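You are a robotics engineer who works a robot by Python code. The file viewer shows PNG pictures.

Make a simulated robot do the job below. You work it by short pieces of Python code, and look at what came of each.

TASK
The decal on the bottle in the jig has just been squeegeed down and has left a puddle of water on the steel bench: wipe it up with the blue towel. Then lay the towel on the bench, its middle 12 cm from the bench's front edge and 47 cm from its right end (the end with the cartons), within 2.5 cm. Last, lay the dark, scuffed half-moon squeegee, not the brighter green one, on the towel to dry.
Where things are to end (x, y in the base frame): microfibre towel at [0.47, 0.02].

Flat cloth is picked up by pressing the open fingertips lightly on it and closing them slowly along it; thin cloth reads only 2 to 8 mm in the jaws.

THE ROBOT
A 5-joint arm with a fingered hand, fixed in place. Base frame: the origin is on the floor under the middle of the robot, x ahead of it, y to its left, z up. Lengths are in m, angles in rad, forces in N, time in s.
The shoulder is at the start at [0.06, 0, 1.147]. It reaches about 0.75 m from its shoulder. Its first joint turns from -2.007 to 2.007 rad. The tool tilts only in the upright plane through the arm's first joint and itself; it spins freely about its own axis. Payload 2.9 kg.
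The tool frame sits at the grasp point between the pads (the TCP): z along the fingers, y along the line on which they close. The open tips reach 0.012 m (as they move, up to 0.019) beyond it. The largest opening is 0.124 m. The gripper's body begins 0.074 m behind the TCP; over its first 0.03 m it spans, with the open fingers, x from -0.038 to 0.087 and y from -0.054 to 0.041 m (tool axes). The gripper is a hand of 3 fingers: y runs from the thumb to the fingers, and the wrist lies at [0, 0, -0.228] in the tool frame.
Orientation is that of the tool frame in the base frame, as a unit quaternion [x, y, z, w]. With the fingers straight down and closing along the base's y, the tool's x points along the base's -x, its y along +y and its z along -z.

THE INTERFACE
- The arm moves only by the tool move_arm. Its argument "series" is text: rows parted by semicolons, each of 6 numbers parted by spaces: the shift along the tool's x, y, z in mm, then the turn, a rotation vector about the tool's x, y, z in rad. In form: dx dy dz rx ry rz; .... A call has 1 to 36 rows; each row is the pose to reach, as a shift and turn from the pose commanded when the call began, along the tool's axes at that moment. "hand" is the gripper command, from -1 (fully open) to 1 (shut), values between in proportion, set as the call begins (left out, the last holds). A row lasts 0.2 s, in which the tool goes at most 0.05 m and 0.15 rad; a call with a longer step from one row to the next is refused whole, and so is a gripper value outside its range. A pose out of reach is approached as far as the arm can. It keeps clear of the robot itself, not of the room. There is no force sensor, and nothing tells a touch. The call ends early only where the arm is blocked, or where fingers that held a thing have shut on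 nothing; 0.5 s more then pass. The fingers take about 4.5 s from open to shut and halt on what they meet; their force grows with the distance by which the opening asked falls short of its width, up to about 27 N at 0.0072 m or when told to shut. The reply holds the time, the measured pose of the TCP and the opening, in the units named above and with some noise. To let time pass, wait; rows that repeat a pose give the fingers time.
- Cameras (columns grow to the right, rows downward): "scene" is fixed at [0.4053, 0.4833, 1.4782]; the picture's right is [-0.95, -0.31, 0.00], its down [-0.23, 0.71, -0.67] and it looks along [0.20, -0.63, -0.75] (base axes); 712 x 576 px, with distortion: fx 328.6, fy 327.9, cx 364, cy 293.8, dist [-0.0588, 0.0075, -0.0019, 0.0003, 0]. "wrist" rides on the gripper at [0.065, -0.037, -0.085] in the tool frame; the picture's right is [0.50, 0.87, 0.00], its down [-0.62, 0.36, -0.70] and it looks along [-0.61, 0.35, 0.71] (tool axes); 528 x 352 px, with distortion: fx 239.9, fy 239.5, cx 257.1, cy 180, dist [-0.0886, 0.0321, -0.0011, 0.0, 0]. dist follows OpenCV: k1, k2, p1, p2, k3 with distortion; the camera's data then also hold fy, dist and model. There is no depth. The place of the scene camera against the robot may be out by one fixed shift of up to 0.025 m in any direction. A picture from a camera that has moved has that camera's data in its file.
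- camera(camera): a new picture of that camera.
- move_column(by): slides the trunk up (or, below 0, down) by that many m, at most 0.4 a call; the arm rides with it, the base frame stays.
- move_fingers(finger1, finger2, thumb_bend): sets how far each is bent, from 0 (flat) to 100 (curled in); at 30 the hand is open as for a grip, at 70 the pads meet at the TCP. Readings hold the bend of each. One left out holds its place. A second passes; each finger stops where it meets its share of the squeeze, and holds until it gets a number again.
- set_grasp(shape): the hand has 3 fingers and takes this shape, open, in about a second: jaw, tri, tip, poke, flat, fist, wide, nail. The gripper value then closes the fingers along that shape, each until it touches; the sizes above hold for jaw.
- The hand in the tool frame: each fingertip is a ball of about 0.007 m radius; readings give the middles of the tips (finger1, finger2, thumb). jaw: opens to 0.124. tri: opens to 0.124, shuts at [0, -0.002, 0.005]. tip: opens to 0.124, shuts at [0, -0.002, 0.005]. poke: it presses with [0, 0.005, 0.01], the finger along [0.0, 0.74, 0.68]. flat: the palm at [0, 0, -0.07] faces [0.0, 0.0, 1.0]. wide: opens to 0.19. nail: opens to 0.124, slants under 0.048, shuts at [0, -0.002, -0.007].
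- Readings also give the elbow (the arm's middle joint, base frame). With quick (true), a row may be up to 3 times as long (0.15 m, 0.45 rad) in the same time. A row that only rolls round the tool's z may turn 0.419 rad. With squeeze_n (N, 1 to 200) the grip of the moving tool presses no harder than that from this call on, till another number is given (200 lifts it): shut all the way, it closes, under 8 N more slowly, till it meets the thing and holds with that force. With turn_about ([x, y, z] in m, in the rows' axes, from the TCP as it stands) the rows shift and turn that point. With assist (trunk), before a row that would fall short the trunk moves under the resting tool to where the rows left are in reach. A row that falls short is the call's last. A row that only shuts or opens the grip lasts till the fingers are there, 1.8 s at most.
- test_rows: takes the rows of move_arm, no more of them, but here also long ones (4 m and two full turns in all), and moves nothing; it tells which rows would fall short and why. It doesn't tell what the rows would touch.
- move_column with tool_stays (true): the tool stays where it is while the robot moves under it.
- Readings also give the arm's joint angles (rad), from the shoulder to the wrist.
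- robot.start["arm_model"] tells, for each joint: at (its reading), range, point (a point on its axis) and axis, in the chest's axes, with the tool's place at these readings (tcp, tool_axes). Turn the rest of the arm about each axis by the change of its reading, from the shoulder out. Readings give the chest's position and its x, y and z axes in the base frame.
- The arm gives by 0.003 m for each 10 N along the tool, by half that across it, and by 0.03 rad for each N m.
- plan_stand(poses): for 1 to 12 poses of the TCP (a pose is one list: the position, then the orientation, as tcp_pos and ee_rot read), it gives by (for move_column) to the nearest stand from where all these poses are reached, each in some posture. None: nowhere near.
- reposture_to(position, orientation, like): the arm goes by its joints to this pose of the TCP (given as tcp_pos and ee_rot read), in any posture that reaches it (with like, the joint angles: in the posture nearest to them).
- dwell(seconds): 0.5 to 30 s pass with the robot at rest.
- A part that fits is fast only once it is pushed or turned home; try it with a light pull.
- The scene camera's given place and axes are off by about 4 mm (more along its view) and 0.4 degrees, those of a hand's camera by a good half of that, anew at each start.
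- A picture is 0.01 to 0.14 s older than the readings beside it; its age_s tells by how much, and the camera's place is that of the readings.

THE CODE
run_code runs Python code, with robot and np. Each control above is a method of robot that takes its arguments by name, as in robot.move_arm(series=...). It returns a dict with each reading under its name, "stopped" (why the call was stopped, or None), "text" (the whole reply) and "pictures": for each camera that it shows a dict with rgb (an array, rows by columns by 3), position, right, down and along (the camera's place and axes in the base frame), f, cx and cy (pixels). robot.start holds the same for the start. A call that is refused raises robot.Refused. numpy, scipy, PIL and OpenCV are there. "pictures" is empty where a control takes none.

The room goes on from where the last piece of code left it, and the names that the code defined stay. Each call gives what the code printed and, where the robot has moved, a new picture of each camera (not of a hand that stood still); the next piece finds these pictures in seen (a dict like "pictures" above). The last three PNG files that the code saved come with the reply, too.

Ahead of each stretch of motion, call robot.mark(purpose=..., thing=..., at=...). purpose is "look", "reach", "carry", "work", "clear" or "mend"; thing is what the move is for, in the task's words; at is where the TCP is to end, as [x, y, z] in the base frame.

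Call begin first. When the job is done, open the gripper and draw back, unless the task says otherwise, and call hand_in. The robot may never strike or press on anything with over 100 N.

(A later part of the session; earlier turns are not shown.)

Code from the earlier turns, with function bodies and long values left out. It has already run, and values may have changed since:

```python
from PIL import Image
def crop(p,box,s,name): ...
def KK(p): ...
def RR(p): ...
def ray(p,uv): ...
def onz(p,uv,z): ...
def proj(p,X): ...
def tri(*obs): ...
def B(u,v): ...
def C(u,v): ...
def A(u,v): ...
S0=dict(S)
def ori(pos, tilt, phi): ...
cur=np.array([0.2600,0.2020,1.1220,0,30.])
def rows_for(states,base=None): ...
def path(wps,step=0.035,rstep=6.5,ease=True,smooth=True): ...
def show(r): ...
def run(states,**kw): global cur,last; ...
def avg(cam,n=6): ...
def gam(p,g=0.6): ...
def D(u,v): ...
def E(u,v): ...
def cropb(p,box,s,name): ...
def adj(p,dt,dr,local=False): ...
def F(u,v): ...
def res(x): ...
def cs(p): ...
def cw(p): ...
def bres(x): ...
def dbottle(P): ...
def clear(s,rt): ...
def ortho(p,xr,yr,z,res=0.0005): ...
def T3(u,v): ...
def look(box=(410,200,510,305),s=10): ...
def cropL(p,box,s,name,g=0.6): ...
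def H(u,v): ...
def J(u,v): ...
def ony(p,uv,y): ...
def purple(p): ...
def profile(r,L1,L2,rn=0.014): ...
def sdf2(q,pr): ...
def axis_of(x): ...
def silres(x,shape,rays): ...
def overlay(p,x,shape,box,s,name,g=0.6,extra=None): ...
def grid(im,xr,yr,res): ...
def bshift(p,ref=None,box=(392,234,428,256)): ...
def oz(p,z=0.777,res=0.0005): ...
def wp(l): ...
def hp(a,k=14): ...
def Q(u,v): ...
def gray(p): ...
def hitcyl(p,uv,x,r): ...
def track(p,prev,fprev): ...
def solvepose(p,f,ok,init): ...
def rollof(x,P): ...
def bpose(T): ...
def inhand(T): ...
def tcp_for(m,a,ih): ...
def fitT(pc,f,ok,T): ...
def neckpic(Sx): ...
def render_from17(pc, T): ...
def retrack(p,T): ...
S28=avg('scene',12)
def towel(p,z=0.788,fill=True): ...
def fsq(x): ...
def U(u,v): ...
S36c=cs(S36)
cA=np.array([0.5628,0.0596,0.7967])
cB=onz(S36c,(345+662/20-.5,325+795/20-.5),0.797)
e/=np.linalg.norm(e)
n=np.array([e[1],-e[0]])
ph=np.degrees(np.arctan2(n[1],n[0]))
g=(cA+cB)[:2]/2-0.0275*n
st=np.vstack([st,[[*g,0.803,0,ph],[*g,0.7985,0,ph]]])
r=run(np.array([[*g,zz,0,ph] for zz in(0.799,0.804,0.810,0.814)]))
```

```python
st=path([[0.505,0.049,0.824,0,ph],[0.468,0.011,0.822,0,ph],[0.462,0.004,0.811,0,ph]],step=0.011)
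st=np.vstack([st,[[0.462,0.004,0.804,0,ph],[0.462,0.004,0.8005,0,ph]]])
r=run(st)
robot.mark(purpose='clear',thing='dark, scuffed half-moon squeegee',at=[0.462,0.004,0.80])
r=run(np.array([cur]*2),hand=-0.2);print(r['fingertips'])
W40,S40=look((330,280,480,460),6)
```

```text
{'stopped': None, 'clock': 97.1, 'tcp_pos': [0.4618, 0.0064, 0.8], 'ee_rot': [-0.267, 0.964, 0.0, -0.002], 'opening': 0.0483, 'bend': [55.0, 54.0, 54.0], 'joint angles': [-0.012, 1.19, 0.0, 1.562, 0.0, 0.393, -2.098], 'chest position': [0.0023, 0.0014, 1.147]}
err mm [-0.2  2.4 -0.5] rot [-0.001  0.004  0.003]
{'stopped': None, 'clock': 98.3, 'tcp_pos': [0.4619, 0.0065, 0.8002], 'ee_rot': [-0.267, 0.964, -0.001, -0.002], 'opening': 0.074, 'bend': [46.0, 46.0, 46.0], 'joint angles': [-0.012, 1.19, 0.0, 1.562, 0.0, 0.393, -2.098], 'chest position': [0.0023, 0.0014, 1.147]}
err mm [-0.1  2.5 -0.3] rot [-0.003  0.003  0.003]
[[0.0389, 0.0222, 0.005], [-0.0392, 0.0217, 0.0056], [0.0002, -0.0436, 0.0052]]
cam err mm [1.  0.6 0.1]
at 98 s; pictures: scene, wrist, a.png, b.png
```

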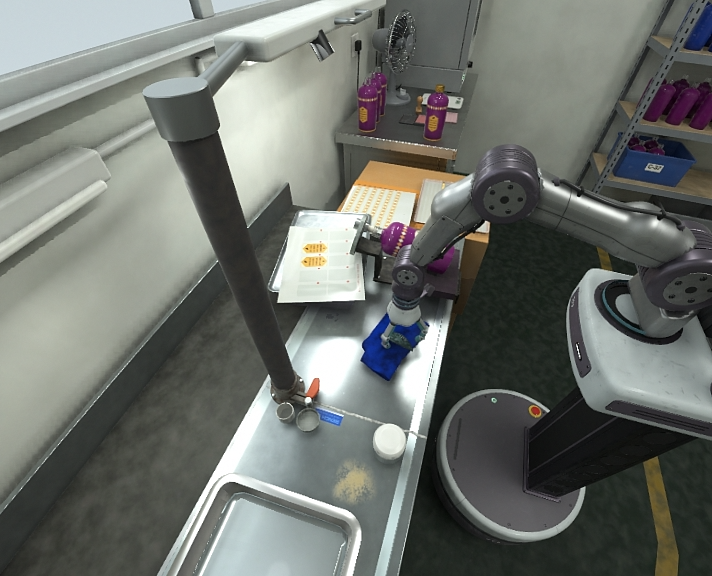

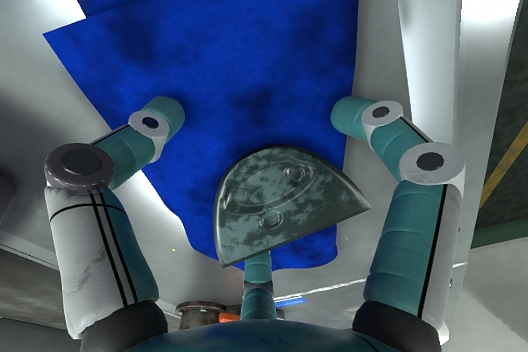

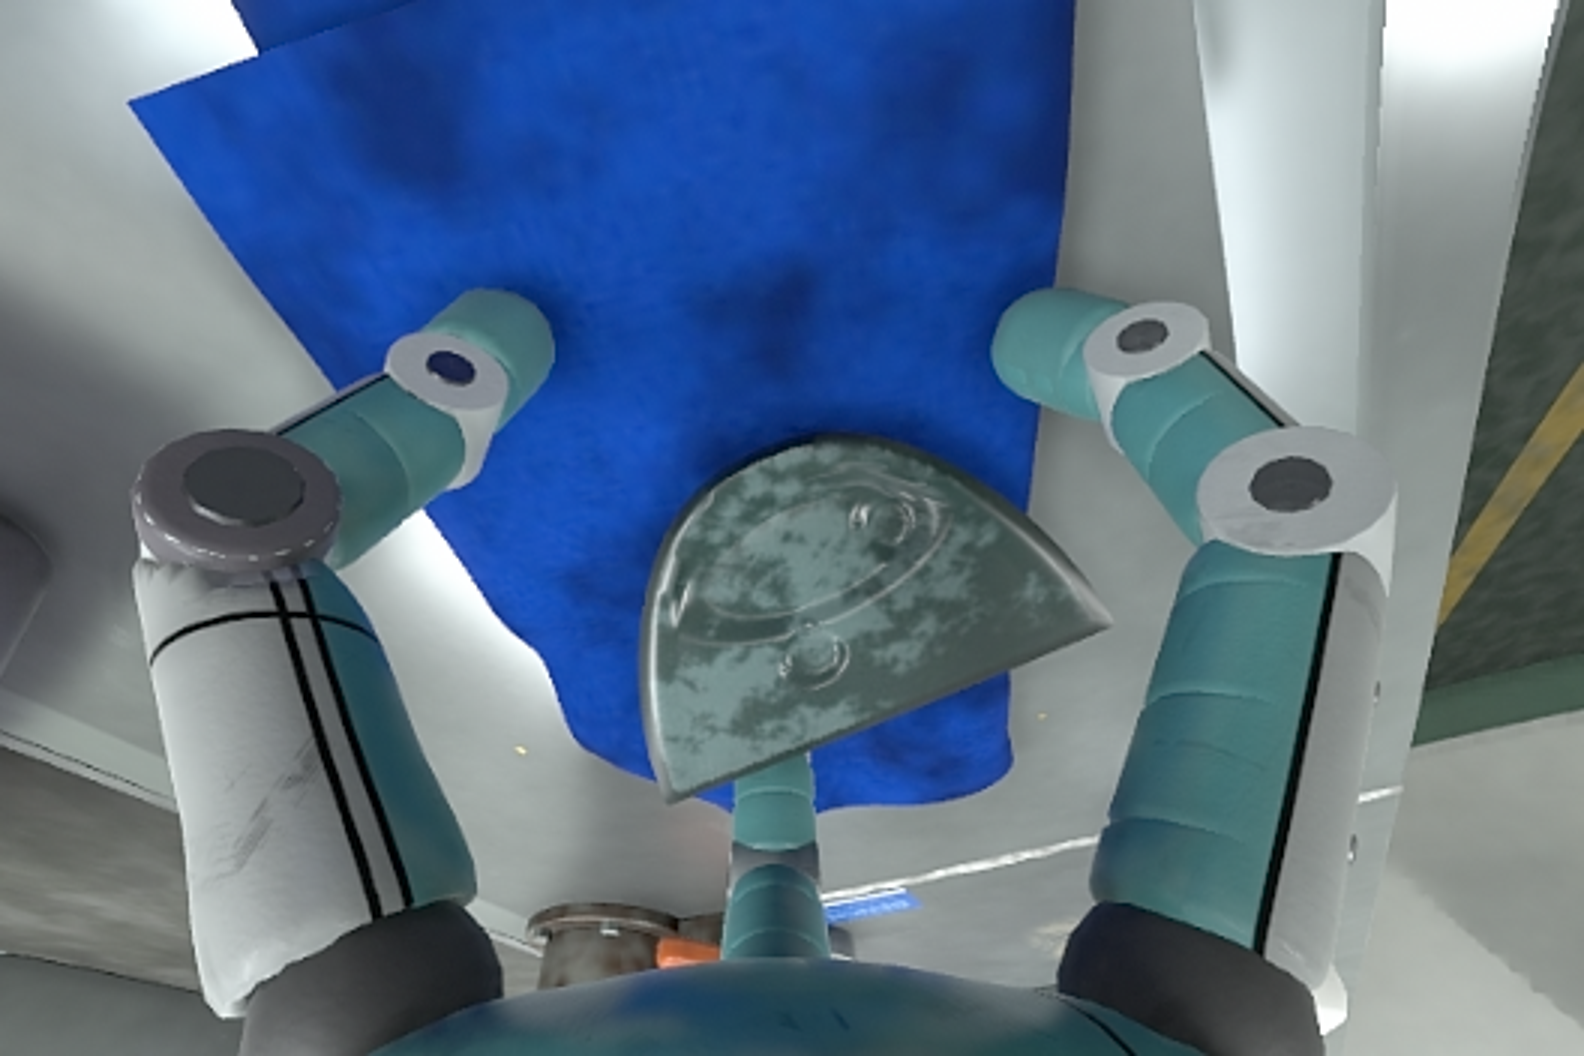

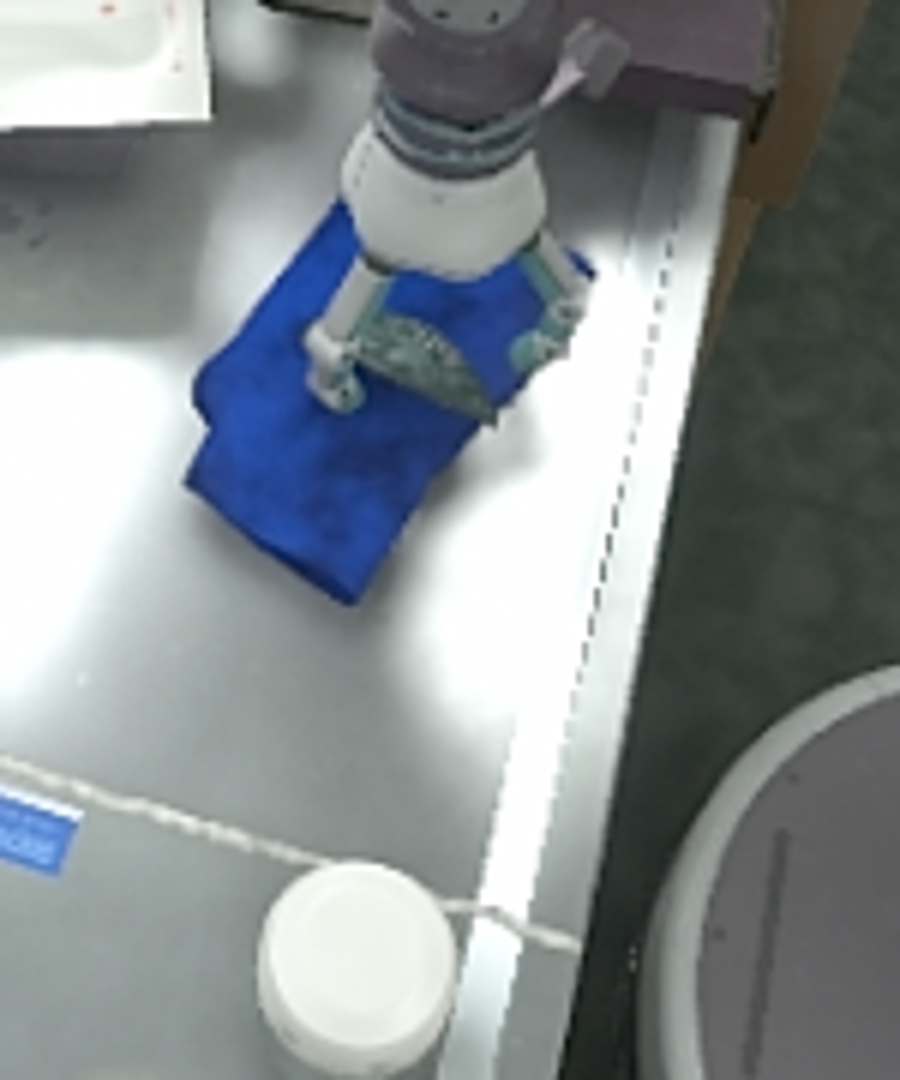

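```python
r=run(np.array([cur]*2),hand=-1);print(r['fingertips'])
W41,S41=look((330,280,480,460),6)
```

```text
{'stopped': None, 'clock': 99.5, 'tcp_pos': [0.462, 0.0065, 0.8002], 'ee_rot': [-0.267, 0.964, -0.001, -0.002], 'opening': 0.123, 'bend': [30.0, 30.0, 30.0], 'joint angles': [-0.012, 1.19, 0.0, 1.562, 0.0, 0.391, -2.098], 'chest position': [0.0023, 0.0014, 1.147]}
err mm [ 0.   2.5 -0.3] rot [-0.003  0.003  0.003]
[[0.0599, 0.0344, 0.0044], [-0.0588, 0.0333, 0.0049], [0.0003, -0.0694, 0.0046]]
cam err mm [1.1 0.6 0. ]
at 100 s; pictures: scene, wrist, a.png, b.png
```

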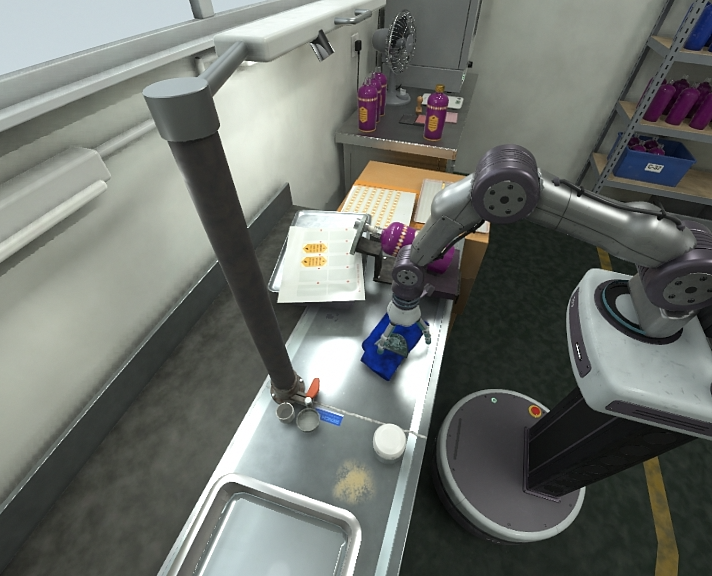

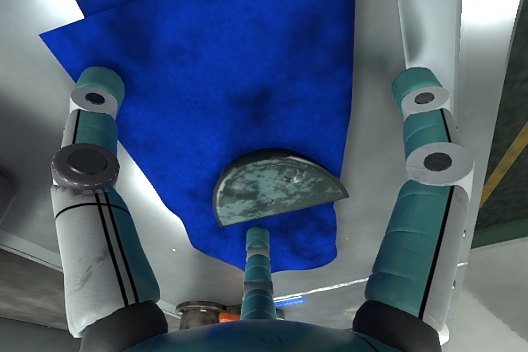

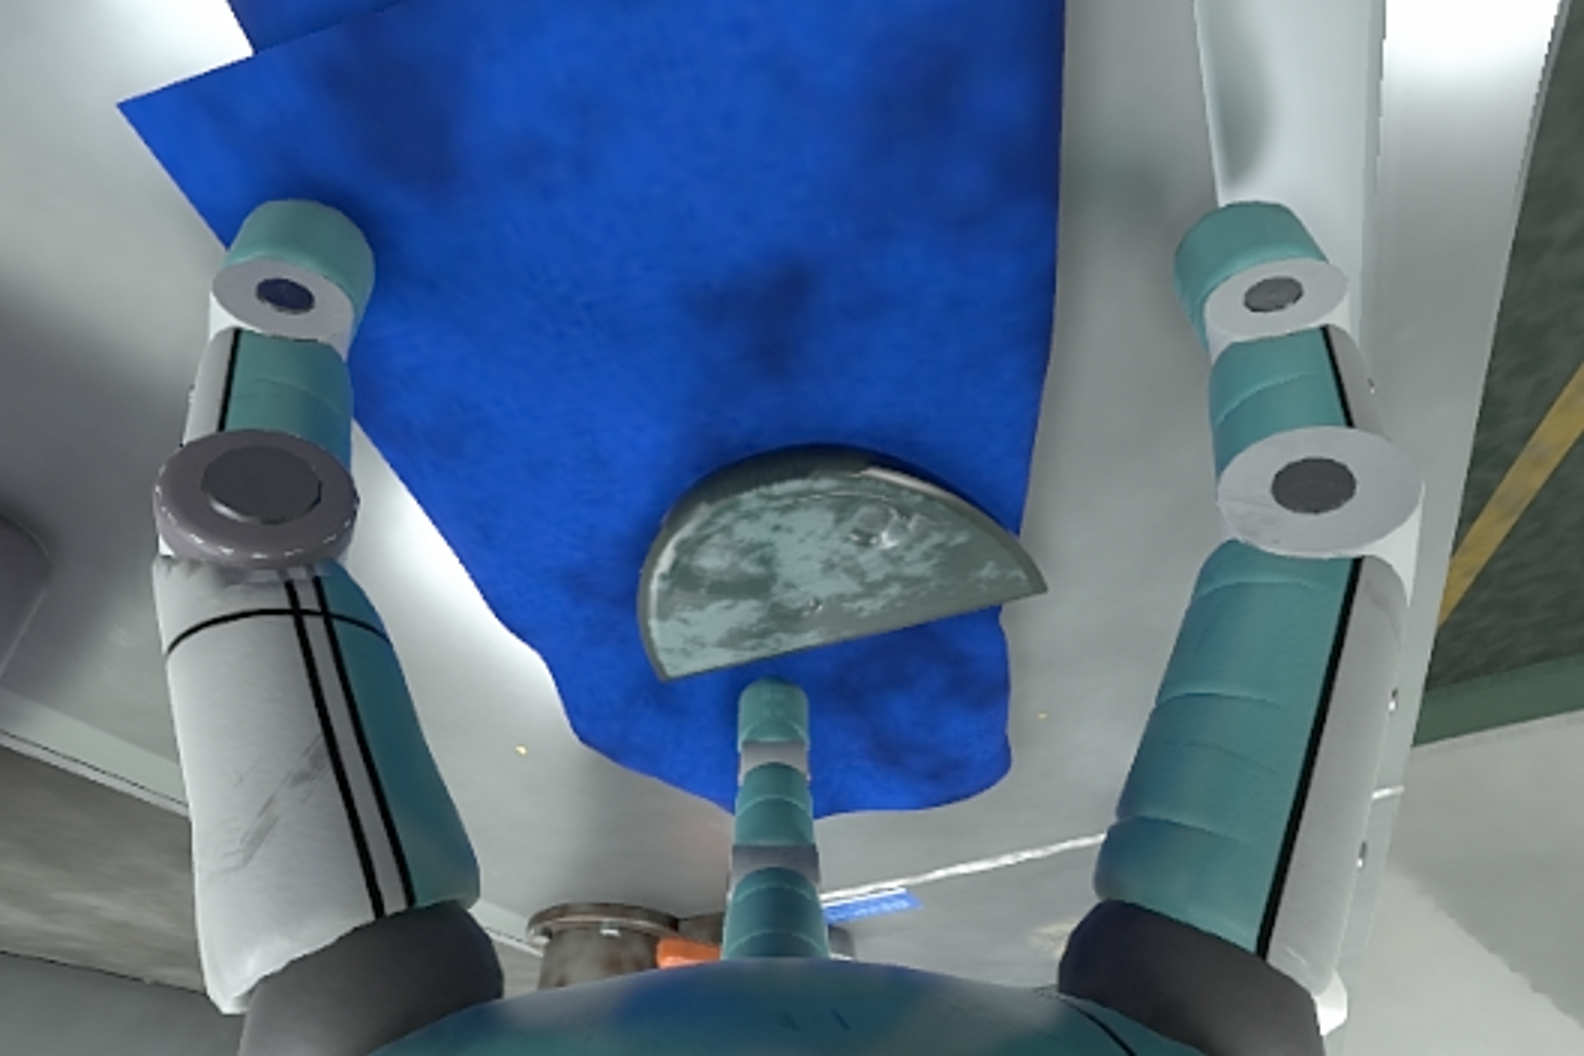

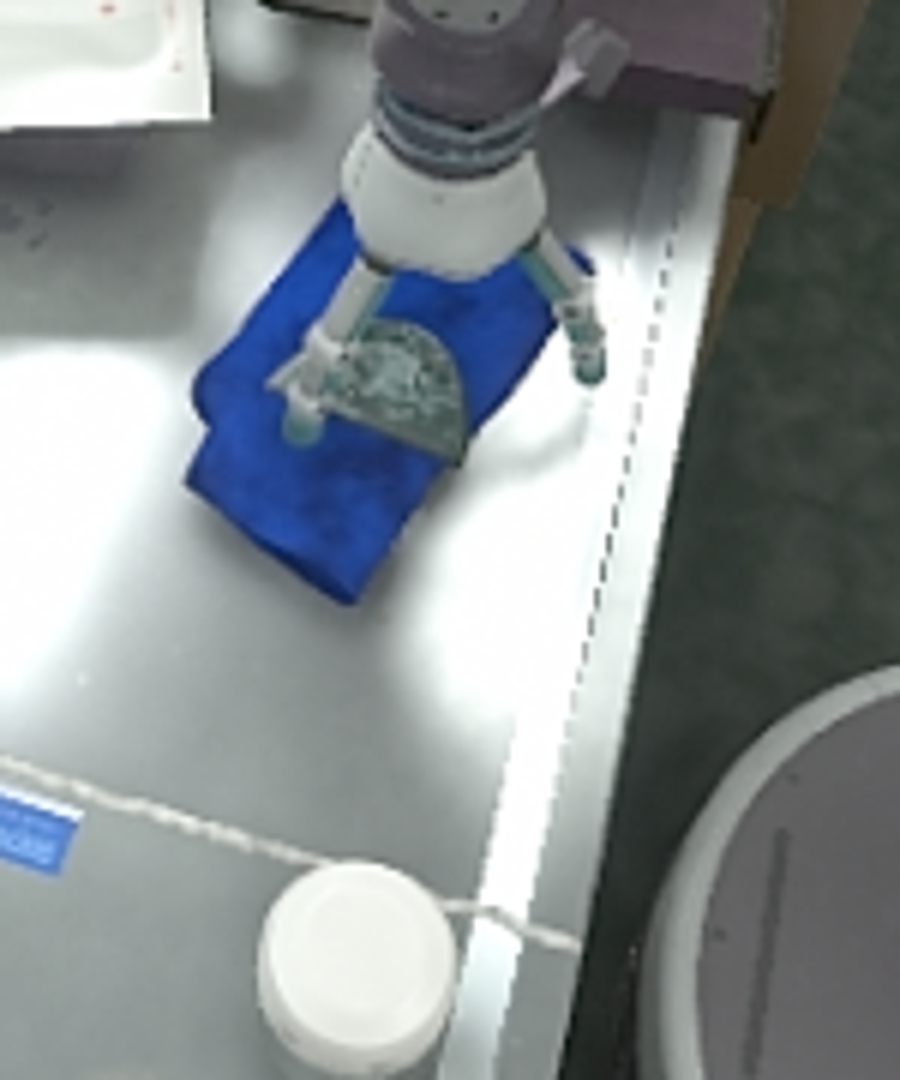

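```python
robot.mark(purpose='clear',thing='dark, scuffed half-moon squeegee',at=[0.37,-0.01,0.99])
st=np.vstack([[[0.462,0.004,0.807,0,ph]],path([[0.461,0.004,0.87,0,ph],[0.37,-0.01,0.99,0,ph-3]],step=0.028)[1:]])
r=run(st)
W42=avg('wrist',10);S42=avg('scene',16)
towel(cs(S42),0.79);towel(cw(W42),0.79)
xr,yr=(0.33,0.62),(-0.12,0.32)
Image.fromarray(np.hstack([grid(ortho(q,xr,yr,0.788,0.00055),xr,yr,0.00055) for q in(cs(S42),cw(W42))])).save('a.png')
im=Image.new('RGB',(1500,1020));im.paste(cropL(S42,(255,160,505,500),3,None,0.9),(0,0));im.paste(cropL(S0,(255,160,505,500),3,None,0.9),(750,0));im.save('b.png')
print('bottle since reseating',bshift(S42,S28,(385,228,450,268)),'sheet',bshift(S42,S0,(280,240,350,305)))
```

```text
{'stopped': None, 'clock': 102.2, 'tcp_pos': [0.3696, -0.0096, 0.9892], 'ee_rot': [-0.239, 0.971, 0.0, -0.001], 'opening': 0.1229, 'bend': [30.0, 30.0, 30.0], 'joint angles': [0.031, 0.473, 0.0, 2.121, 0.0, 0.546, -2.084], 'chest position': [0.0009, 0.0015, 1.1474]}
err mm [-0.4  0.4 -0.8] rot [-0.     0.002 -0.002]
centroid 0.4765 0.0147 rect 0.4782 0.0208 0.198 0.112 16.5
centroid 0.4803 0.019 rect 0.4808 0.0248 0.205 0.113 17.0
bottle since reseating (0.0, 0.0, 0.937) sheet (0.0, 0.0, 0.999)
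at 102 s; pictures: scene, wrist, a.png, b.png
```

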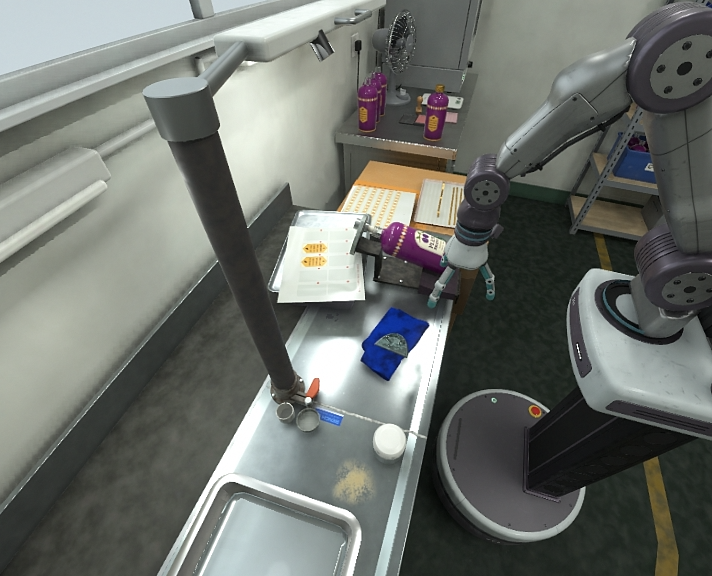

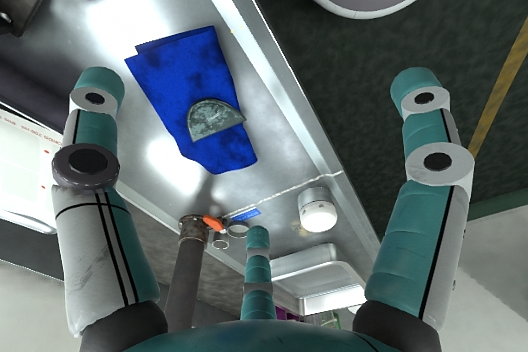

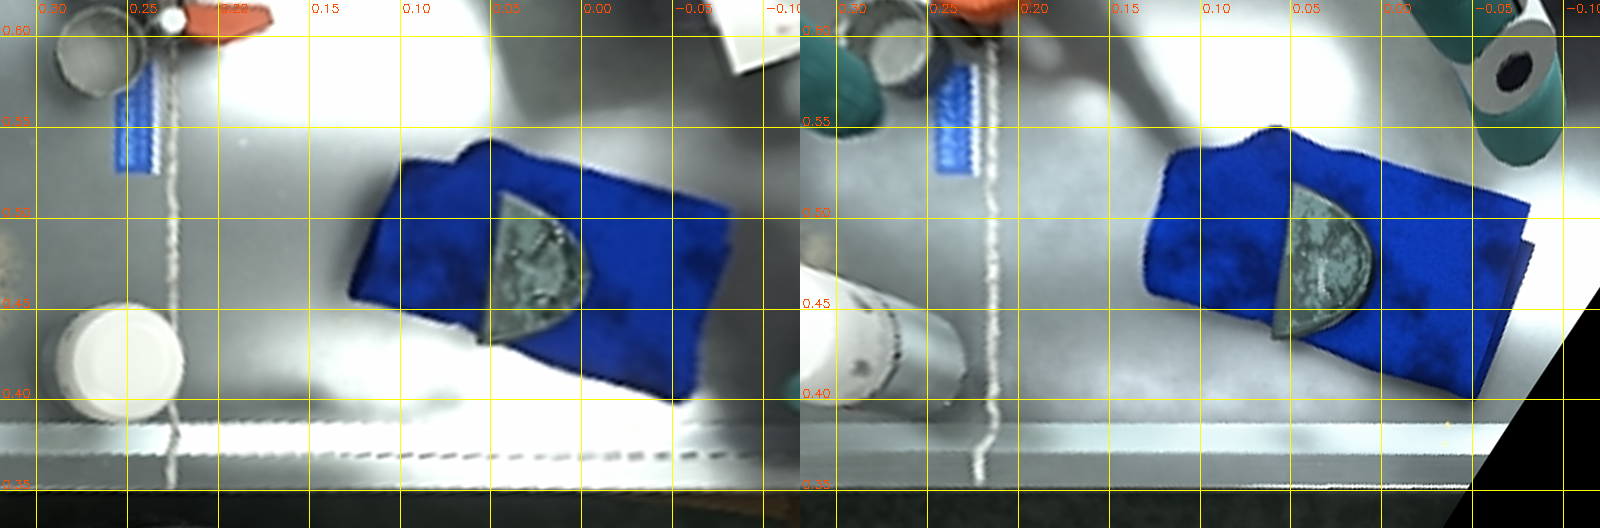

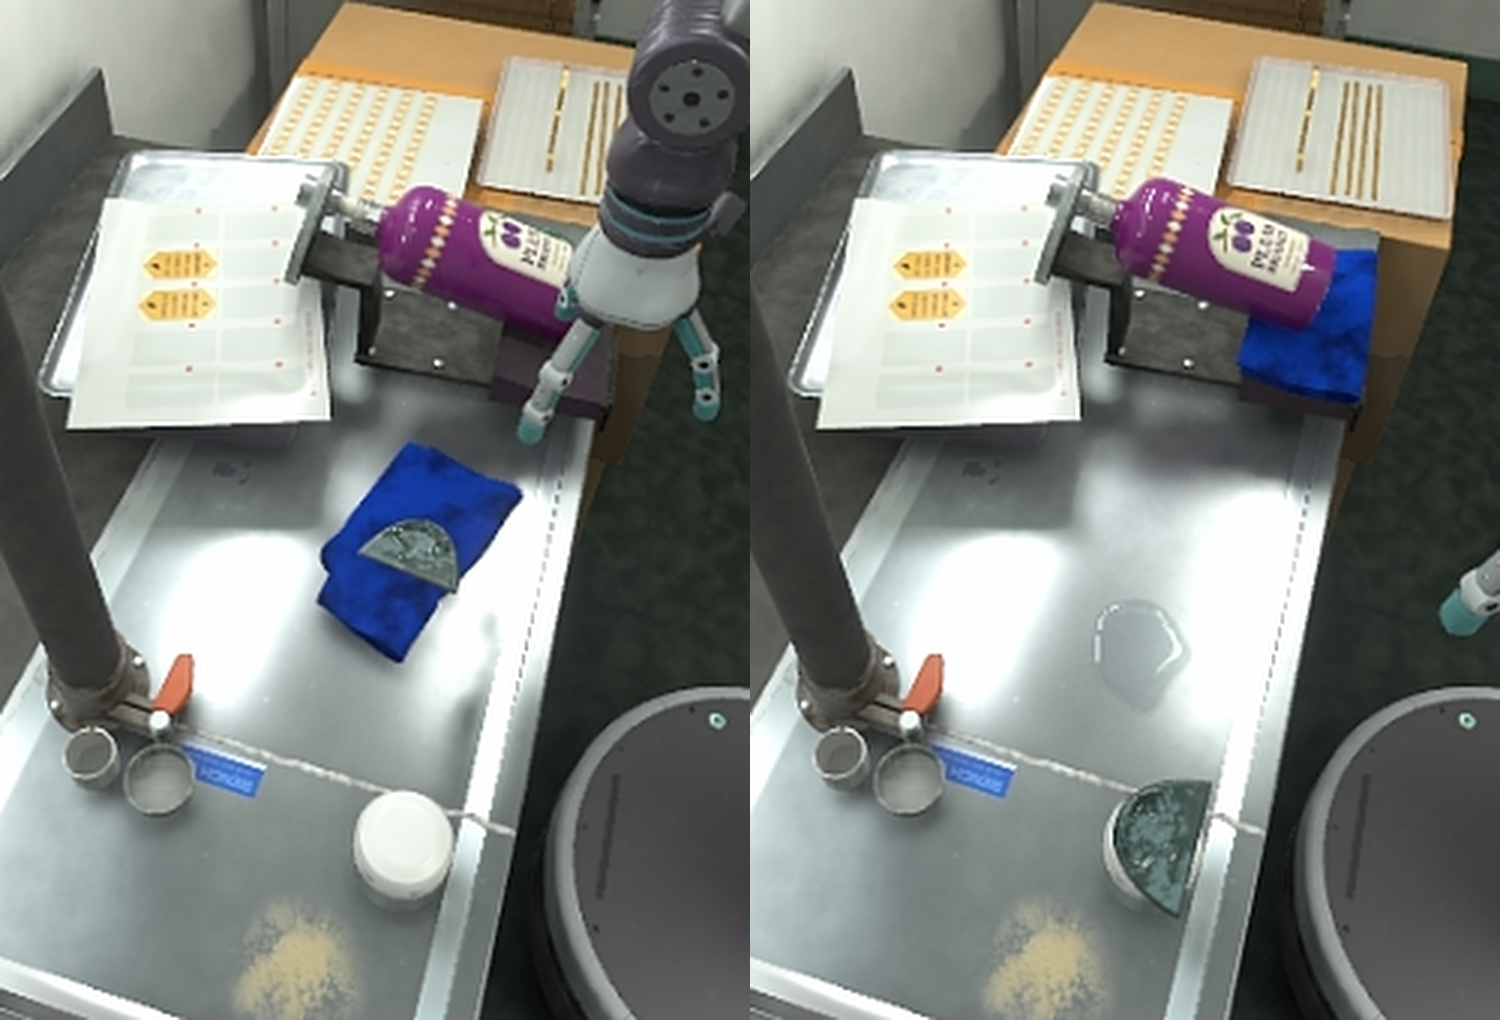

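Request:
hand_in()

```text
Handed in.
```

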